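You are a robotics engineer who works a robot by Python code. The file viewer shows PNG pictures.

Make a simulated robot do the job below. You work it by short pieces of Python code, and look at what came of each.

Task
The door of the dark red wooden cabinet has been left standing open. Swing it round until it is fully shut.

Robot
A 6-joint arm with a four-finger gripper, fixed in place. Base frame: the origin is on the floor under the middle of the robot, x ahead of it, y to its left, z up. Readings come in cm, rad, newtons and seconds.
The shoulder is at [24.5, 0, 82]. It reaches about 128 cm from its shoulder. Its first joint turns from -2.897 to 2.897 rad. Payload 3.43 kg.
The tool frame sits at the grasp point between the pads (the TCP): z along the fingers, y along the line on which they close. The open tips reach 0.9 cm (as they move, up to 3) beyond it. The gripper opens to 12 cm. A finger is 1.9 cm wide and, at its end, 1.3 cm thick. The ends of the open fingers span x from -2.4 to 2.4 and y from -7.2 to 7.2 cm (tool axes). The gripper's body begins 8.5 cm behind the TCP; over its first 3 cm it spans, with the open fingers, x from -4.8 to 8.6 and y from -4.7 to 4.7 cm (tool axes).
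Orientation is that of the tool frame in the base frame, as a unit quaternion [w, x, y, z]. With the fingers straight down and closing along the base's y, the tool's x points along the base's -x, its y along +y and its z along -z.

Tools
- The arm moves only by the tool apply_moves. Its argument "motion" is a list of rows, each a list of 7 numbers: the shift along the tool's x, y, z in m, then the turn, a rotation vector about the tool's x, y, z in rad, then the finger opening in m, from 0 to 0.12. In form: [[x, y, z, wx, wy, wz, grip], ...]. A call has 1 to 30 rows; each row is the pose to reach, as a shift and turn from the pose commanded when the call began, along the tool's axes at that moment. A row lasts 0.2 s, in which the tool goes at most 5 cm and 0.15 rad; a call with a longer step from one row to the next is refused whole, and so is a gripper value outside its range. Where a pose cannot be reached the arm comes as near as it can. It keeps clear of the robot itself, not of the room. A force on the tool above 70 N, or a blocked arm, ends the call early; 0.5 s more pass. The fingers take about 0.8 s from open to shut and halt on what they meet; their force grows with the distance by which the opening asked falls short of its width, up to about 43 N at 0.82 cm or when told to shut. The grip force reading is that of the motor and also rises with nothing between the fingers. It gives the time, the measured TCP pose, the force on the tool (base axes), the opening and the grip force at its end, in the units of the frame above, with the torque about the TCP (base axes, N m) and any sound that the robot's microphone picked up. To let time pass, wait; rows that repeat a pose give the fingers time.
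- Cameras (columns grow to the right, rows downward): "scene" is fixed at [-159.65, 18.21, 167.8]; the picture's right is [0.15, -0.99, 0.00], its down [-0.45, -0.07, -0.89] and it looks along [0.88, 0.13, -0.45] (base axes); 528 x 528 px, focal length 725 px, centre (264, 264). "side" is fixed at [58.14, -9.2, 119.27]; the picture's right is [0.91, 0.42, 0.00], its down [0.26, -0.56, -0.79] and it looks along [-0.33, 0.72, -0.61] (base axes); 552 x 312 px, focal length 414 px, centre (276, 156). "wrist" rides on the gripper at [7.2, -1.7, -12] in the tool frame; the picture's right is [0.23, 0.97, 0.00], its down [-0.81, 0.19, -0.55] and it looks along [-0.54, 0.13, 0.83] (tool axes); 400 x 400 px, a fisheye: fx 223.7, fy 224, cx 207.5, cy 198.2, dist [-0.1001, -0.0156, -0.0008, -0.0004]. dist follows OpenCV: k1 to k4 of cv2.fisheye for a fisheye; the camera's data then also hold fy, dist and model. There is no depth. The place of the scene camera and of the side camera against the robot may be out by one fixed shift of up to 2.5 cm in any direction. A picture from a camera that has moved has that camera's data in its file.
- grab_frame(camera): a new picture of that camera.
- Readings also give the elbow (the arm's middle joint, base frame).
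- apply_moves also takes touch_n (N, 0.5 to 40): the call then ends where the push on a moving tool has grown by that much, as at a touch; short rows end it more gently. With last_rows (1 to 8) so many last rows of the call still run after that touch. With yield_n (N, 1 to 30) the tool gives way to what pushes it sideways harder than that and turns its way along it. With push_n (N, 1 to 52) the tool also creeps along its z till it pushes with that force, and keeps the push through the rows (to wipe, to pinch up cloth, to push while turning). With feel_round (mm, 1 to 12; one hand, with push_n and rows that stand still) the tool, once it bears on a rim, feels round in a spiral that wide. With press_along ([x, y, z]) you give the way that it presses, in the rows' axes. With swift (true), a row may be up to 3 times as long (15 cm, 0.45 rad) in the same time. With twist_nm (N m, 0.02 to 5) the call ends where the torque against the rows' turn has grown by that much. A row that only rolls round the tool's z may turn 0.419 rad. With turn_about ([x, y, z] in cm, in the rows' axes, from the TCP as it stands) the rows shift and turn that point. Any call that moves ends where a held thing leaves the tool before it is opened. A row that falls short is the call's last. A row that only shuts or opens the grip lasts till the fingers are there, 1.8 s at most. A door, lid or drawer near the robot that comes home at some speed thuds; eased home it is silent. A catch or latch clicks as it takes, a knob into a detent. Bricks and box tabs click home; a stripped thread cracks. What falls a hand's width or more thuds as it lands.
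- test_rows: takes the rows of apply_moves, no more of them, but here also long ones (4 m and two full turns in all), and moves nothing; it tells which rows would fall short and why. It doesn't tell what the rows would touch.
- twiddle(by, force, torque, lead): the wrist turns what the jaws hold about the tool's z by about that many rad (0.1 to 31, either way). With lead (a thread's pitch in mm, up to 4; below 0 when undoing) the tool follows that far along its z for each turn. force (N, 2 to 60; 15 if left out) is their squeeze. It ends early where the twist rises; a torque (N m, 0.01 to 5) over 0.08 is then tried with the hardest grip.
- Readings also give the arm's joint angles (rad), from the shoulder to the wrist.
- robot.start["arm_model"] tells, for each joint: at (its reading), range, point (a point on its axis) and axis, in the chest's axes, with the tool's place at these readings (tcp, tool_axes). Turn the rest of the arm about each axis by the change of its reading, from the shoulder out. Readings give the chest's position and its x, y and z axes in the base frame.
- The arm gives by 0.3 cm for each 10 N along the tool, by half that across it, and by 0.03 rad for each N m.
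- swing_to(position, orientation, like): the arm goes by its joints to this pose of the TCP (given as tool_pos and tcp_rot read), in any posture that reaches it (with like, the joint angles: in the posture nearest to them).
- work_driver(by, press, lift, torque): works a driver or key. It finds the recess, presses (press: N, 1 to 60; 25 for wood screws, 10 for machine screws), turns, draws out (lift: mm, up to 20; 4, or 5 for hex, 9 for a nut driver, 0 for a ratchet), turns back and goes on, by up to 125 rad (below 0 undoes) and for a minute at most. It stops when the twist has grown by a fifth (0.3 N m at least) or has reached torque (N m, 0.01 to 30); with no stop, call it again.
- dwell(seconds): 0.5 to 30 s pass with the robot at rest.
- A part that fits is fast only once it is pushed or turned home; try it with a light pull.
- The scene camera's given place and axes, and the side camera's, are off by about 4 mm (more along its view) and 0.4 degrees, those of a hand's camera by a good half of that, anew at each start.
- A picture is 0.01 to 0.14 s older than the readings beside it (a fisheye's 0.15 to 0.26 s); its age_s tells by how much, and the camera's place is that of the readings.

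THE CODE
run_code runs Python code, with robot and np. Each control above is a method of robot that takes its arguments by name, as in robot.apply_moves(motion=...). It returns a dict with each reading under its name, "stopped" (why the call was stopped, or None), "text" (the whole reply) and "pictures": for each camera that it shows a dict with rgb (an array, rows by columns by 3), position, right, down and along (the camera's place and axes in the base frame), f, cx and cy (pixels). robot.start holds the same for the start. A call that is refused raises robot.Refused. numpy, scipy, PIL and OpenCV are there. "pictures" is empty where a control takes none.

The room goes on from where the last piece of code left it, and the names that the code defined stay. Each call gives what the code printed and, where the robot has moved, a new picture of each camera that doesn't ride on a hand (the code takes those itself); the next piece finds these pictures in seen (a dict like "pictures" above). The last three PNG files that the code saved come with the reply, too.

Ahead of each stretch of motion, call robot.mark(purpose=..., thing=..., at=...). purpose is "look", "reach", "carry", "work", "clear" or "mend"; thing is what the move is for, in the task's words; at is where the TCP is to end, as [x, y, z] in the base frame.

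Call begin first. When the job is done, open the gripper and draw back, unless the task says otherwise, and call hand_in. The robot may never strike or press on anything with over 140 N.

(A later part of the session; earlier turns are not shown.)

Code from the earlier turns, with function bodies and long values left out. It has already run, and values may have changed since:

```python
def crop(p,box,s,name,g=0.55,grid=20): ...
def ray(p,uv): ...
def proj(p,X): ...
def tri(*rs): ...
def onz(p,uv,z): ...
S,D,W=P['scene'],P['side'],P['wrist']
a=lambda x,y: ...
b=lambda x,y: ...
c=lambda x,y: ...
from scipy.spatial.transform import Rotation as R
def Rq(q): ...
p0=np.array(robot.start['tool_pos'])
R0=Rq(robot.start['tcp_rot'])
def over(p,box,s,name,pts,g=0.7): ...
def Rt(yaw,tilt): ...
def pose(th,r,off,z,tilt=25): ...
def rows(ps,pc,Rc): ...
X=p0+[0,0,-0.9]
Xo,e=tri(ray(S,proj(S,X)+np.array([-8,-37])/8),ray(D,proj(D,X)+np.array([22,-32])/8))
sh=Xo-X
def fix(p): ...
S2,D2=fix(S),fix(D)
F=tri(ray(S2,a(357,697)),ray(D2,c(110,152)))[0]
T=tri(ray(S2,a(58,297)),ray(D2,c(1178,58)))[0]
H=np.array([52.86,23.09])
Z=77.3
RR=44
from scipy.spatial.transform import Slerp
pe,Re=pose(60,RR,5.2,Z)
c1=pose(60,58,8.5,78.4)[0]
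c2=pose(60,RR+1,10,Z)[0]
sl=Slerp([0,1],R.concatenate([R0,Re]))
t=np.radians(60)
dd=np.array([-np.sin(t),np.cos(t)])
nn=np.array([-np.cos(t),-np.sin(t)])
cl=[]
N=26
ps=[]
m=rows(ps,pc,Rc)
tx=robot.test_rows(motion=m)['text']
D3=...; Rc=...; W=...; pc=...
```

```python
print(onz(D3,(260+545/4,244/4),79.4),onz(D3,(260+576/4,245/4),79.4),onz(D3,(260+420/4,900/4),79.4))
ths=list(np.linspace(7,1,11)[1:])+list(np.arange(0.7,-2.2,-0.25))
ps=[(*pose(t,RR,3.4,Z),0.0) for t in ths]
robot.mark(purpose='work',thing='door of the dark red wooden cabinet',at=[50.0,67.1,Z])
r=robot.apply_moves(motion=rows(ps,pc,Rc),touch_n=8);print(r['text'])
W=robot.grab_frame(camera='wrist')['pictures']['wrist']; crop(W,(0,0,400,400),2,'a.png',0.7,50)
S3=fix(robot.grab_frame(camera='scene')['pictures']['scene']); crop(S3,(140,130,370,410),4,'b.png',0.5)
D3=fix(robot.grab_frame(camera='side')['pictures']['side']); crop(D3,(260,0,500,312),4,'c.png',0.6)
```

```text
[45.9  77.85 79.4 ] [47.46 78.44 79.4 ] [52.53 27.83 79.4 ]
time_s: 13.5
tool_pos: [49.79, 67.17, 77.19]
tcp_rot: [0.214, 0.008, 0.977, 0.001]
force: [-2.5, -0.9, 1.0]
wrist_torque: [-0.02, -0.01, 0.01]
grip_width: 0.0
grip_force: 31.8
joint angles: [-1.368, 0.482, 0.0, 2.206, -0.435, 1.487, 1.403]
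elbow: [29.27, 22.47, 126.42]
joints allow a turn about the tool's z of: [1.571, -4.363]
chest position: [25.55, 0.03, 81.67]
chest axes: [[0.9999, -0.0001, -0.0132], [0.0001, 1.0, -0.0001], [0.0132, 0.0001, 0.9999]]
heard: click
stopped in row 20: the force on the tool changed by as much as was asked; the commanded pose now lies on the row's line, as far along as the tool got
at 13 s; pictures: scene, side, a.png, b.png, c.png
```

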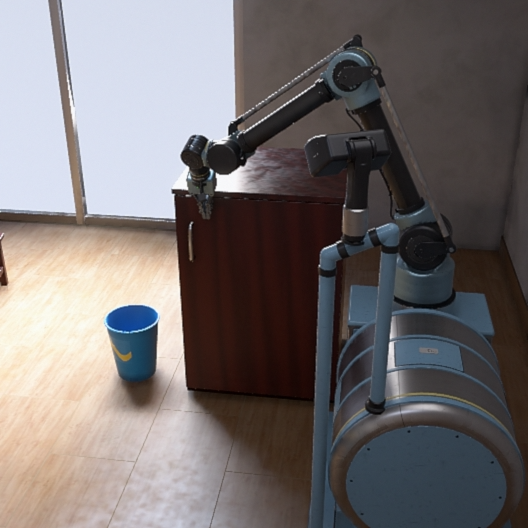

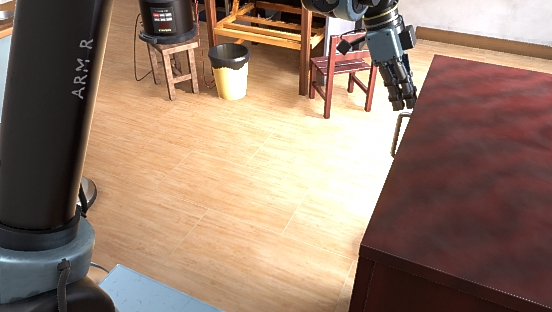

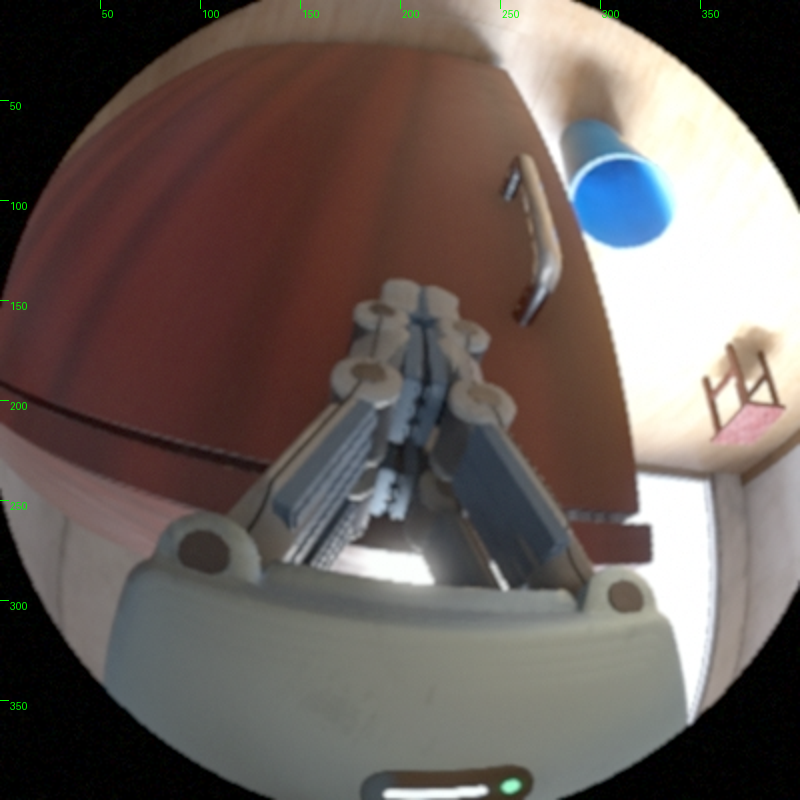

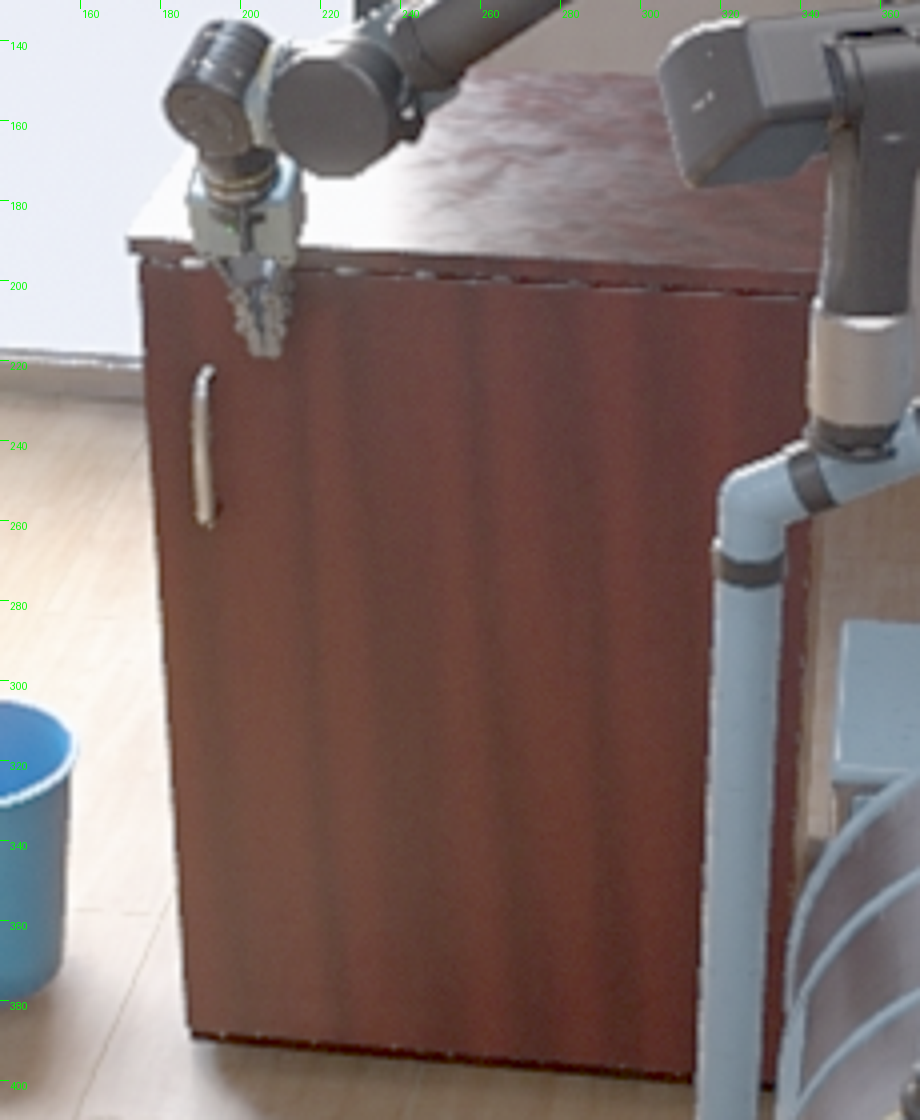

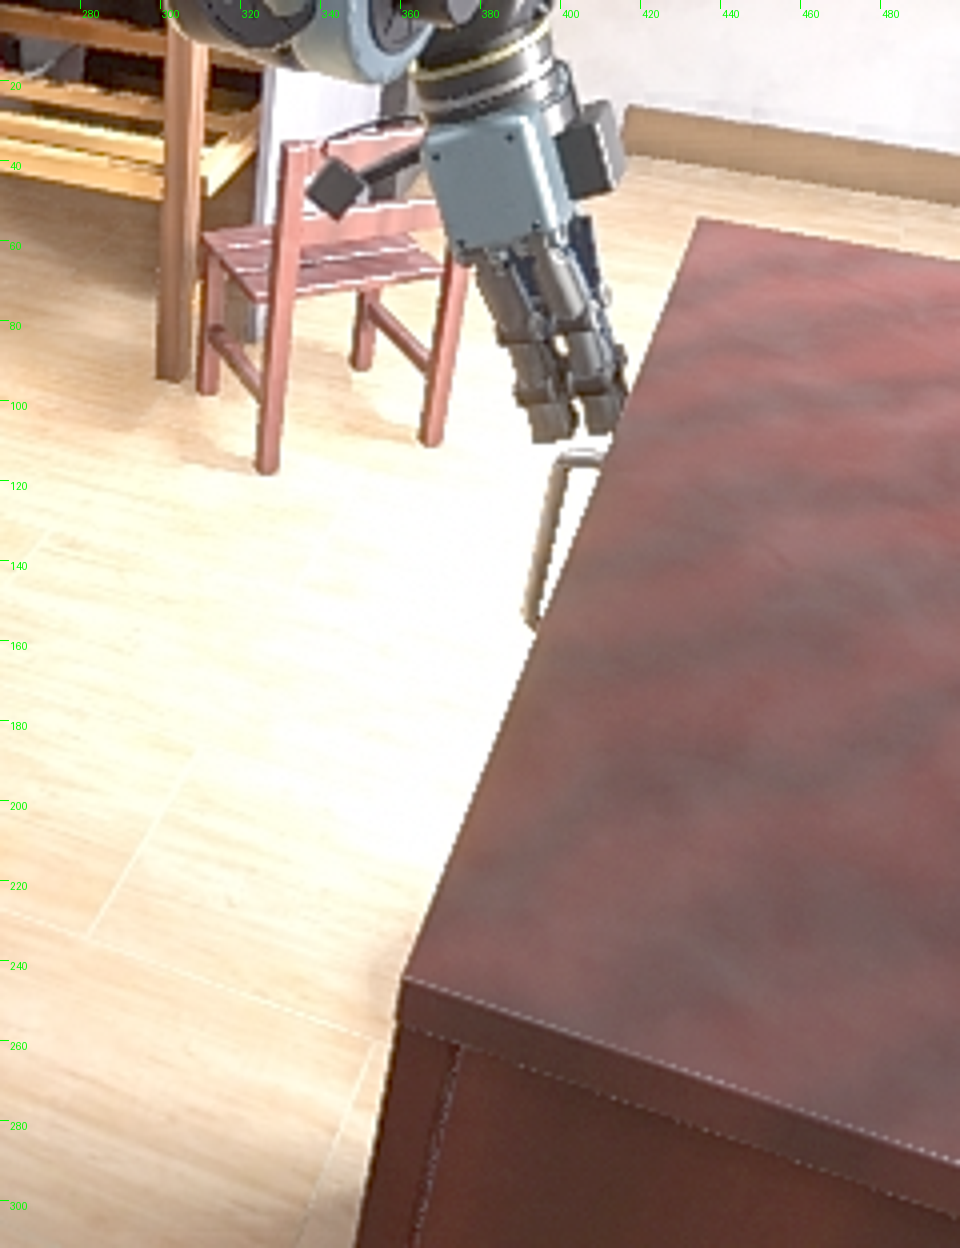

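```python
pc=np.array(r['tool_pos']);Rc=Rq(r['tcp_rot'])
N=9;ps=[]
for i in range(1,N+1):
    u=i/N;s=0.25*u+0.75*(3*u*u-2*u**3)
    ps.append((pc+s*np.array([-17,0,8.]),Rc,0.0 if i<3 else 0.12))
robot.mark(purpose='clear',thing='door of the dark red wooden cabinet',at=[float(v) for v in ps[-1][0]])
r=robot.apply_moves(motion=rows(ps,pc,Rc));print(r['text'])
W=robot.grab_frame(camera='wrist')['pictures']['wrist']; crop(W,(0,0,400,400),2,'a.png',0.7,50)
S4=fix(robot.grab_frame(camera='scene')['pictures']['scene']); crop(S4,(140,130,370,410),4,'b.png',0.5)
D4=fix(robot.grab_frame(camera='side')['pictures']['side']); crop(D4,(260,0,500,312),4,'c.png',0.6)
```

```text
time_s: 15.6
tool_pos: [32.64, 67.44, 85.08]
tcp_rot: [0.216, 0.009, 0.976, -0.003]
force: [-0.3, 0.1, 0.0]
wrist_torque: [0.0, 0.01, 0.01]
grip_width: 11.95
grip_force: 0.1
joint angles: [-1.621, 0.386, 0.0, 2.058, -0.447, 1.602, 1.635]
elbow: [23.6, 18.8, 128.2]
joints allow a turn about the tool's z of: [1.396, -4.538]
chest position: [25.55, 0.04, 81.67]
chest axes: [[0.9999, -0.0001, -0.0132], [0.0001, 1.0, -0.0001], [0.0132, 0.0001, 0.9999]]
at 16 s; pictures: scene, side, a.png, b.png, c.png
```

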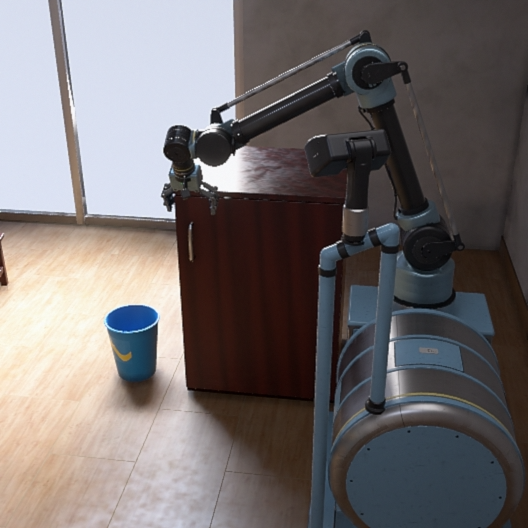

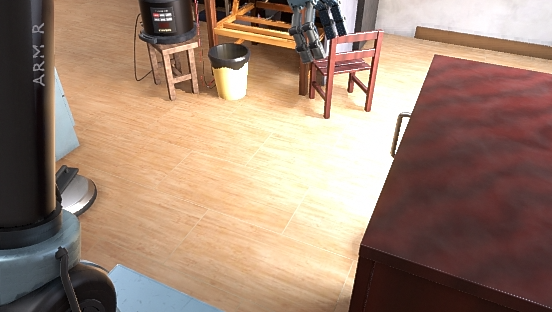

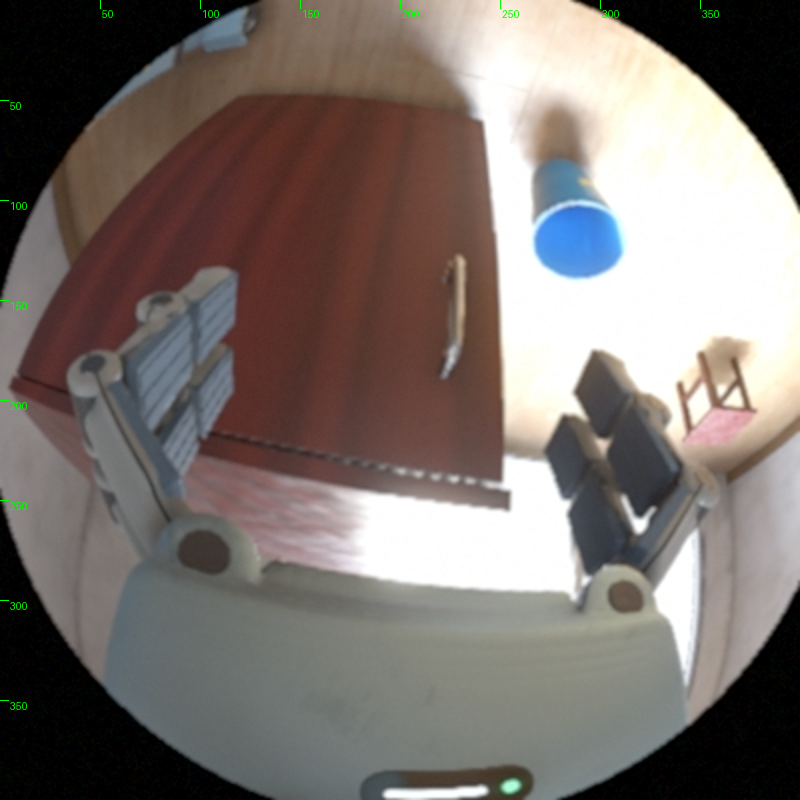

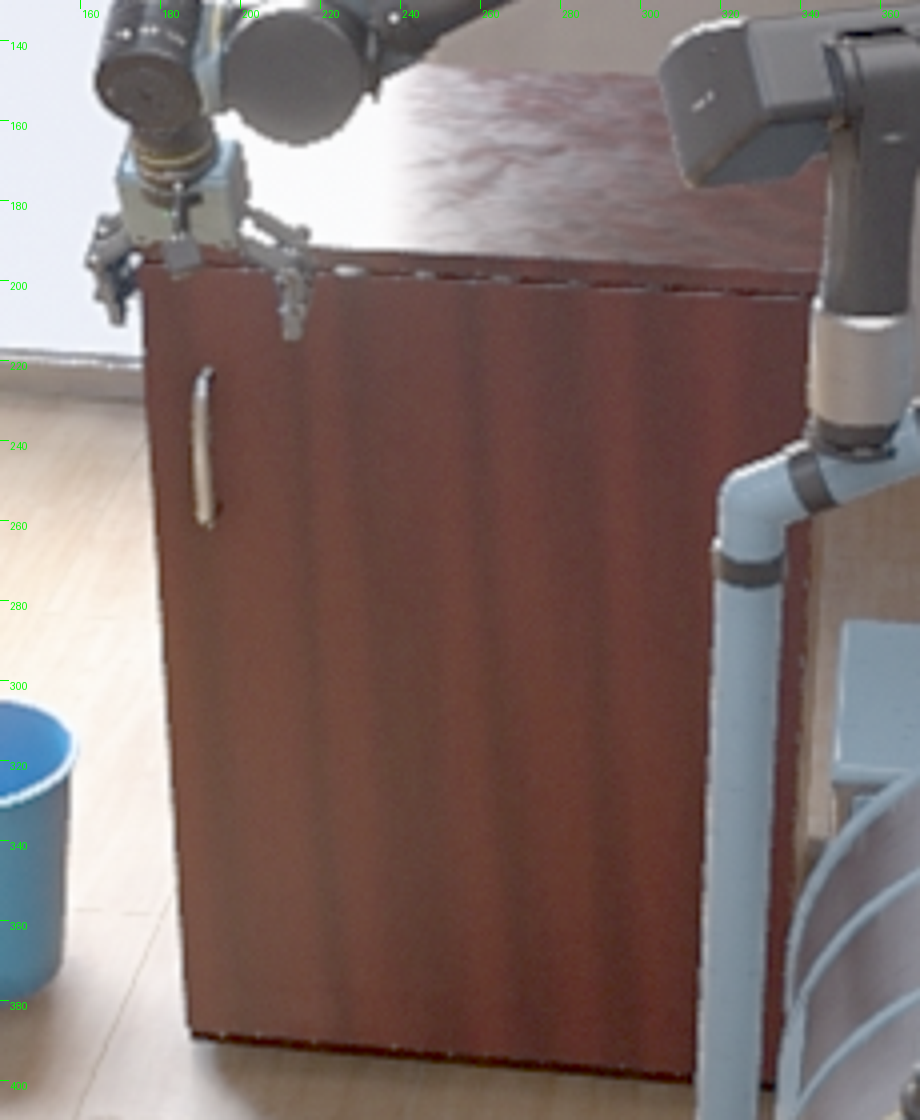

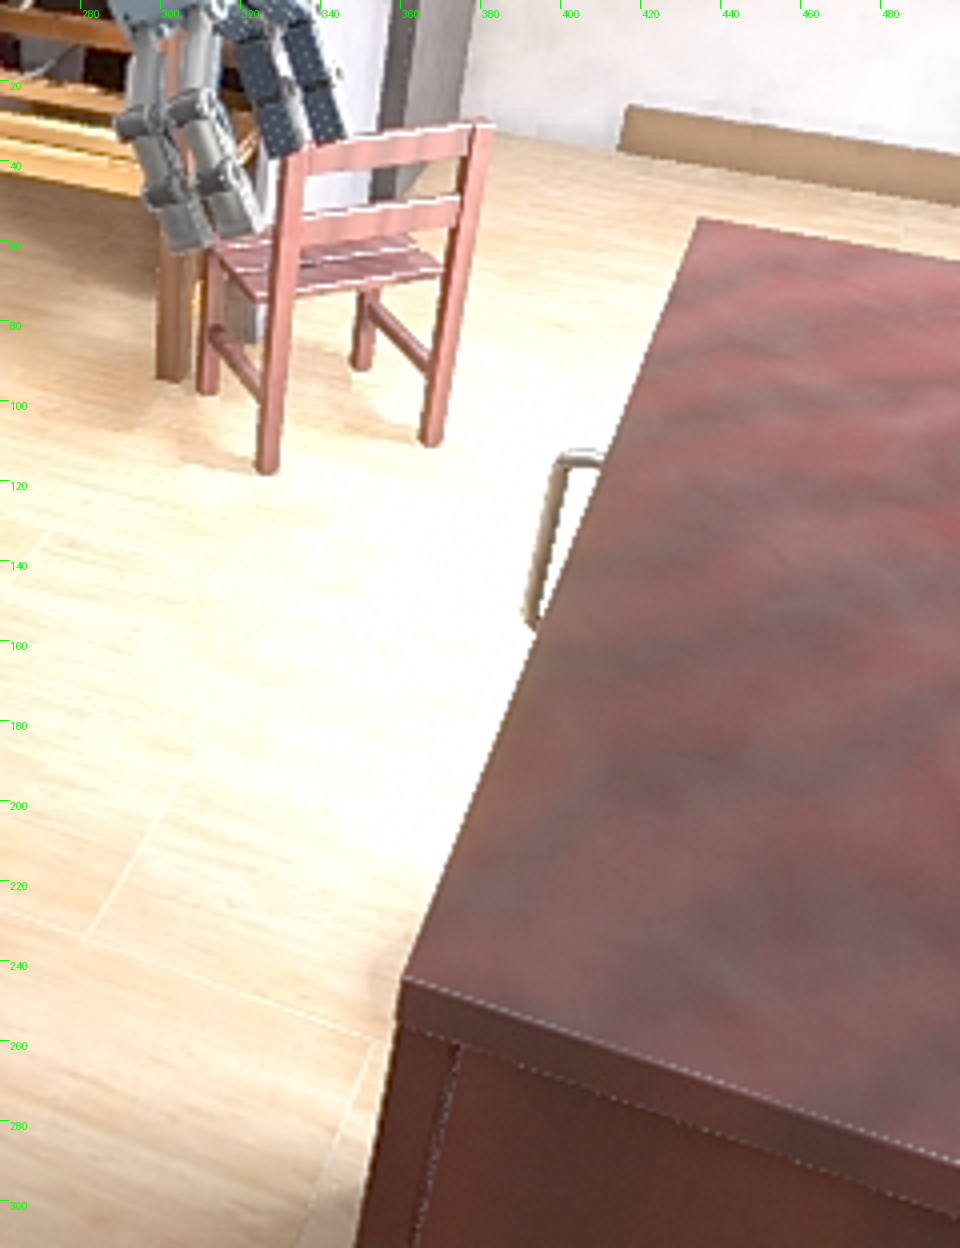

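Request:
hand_in()

```text
Handed in.
```

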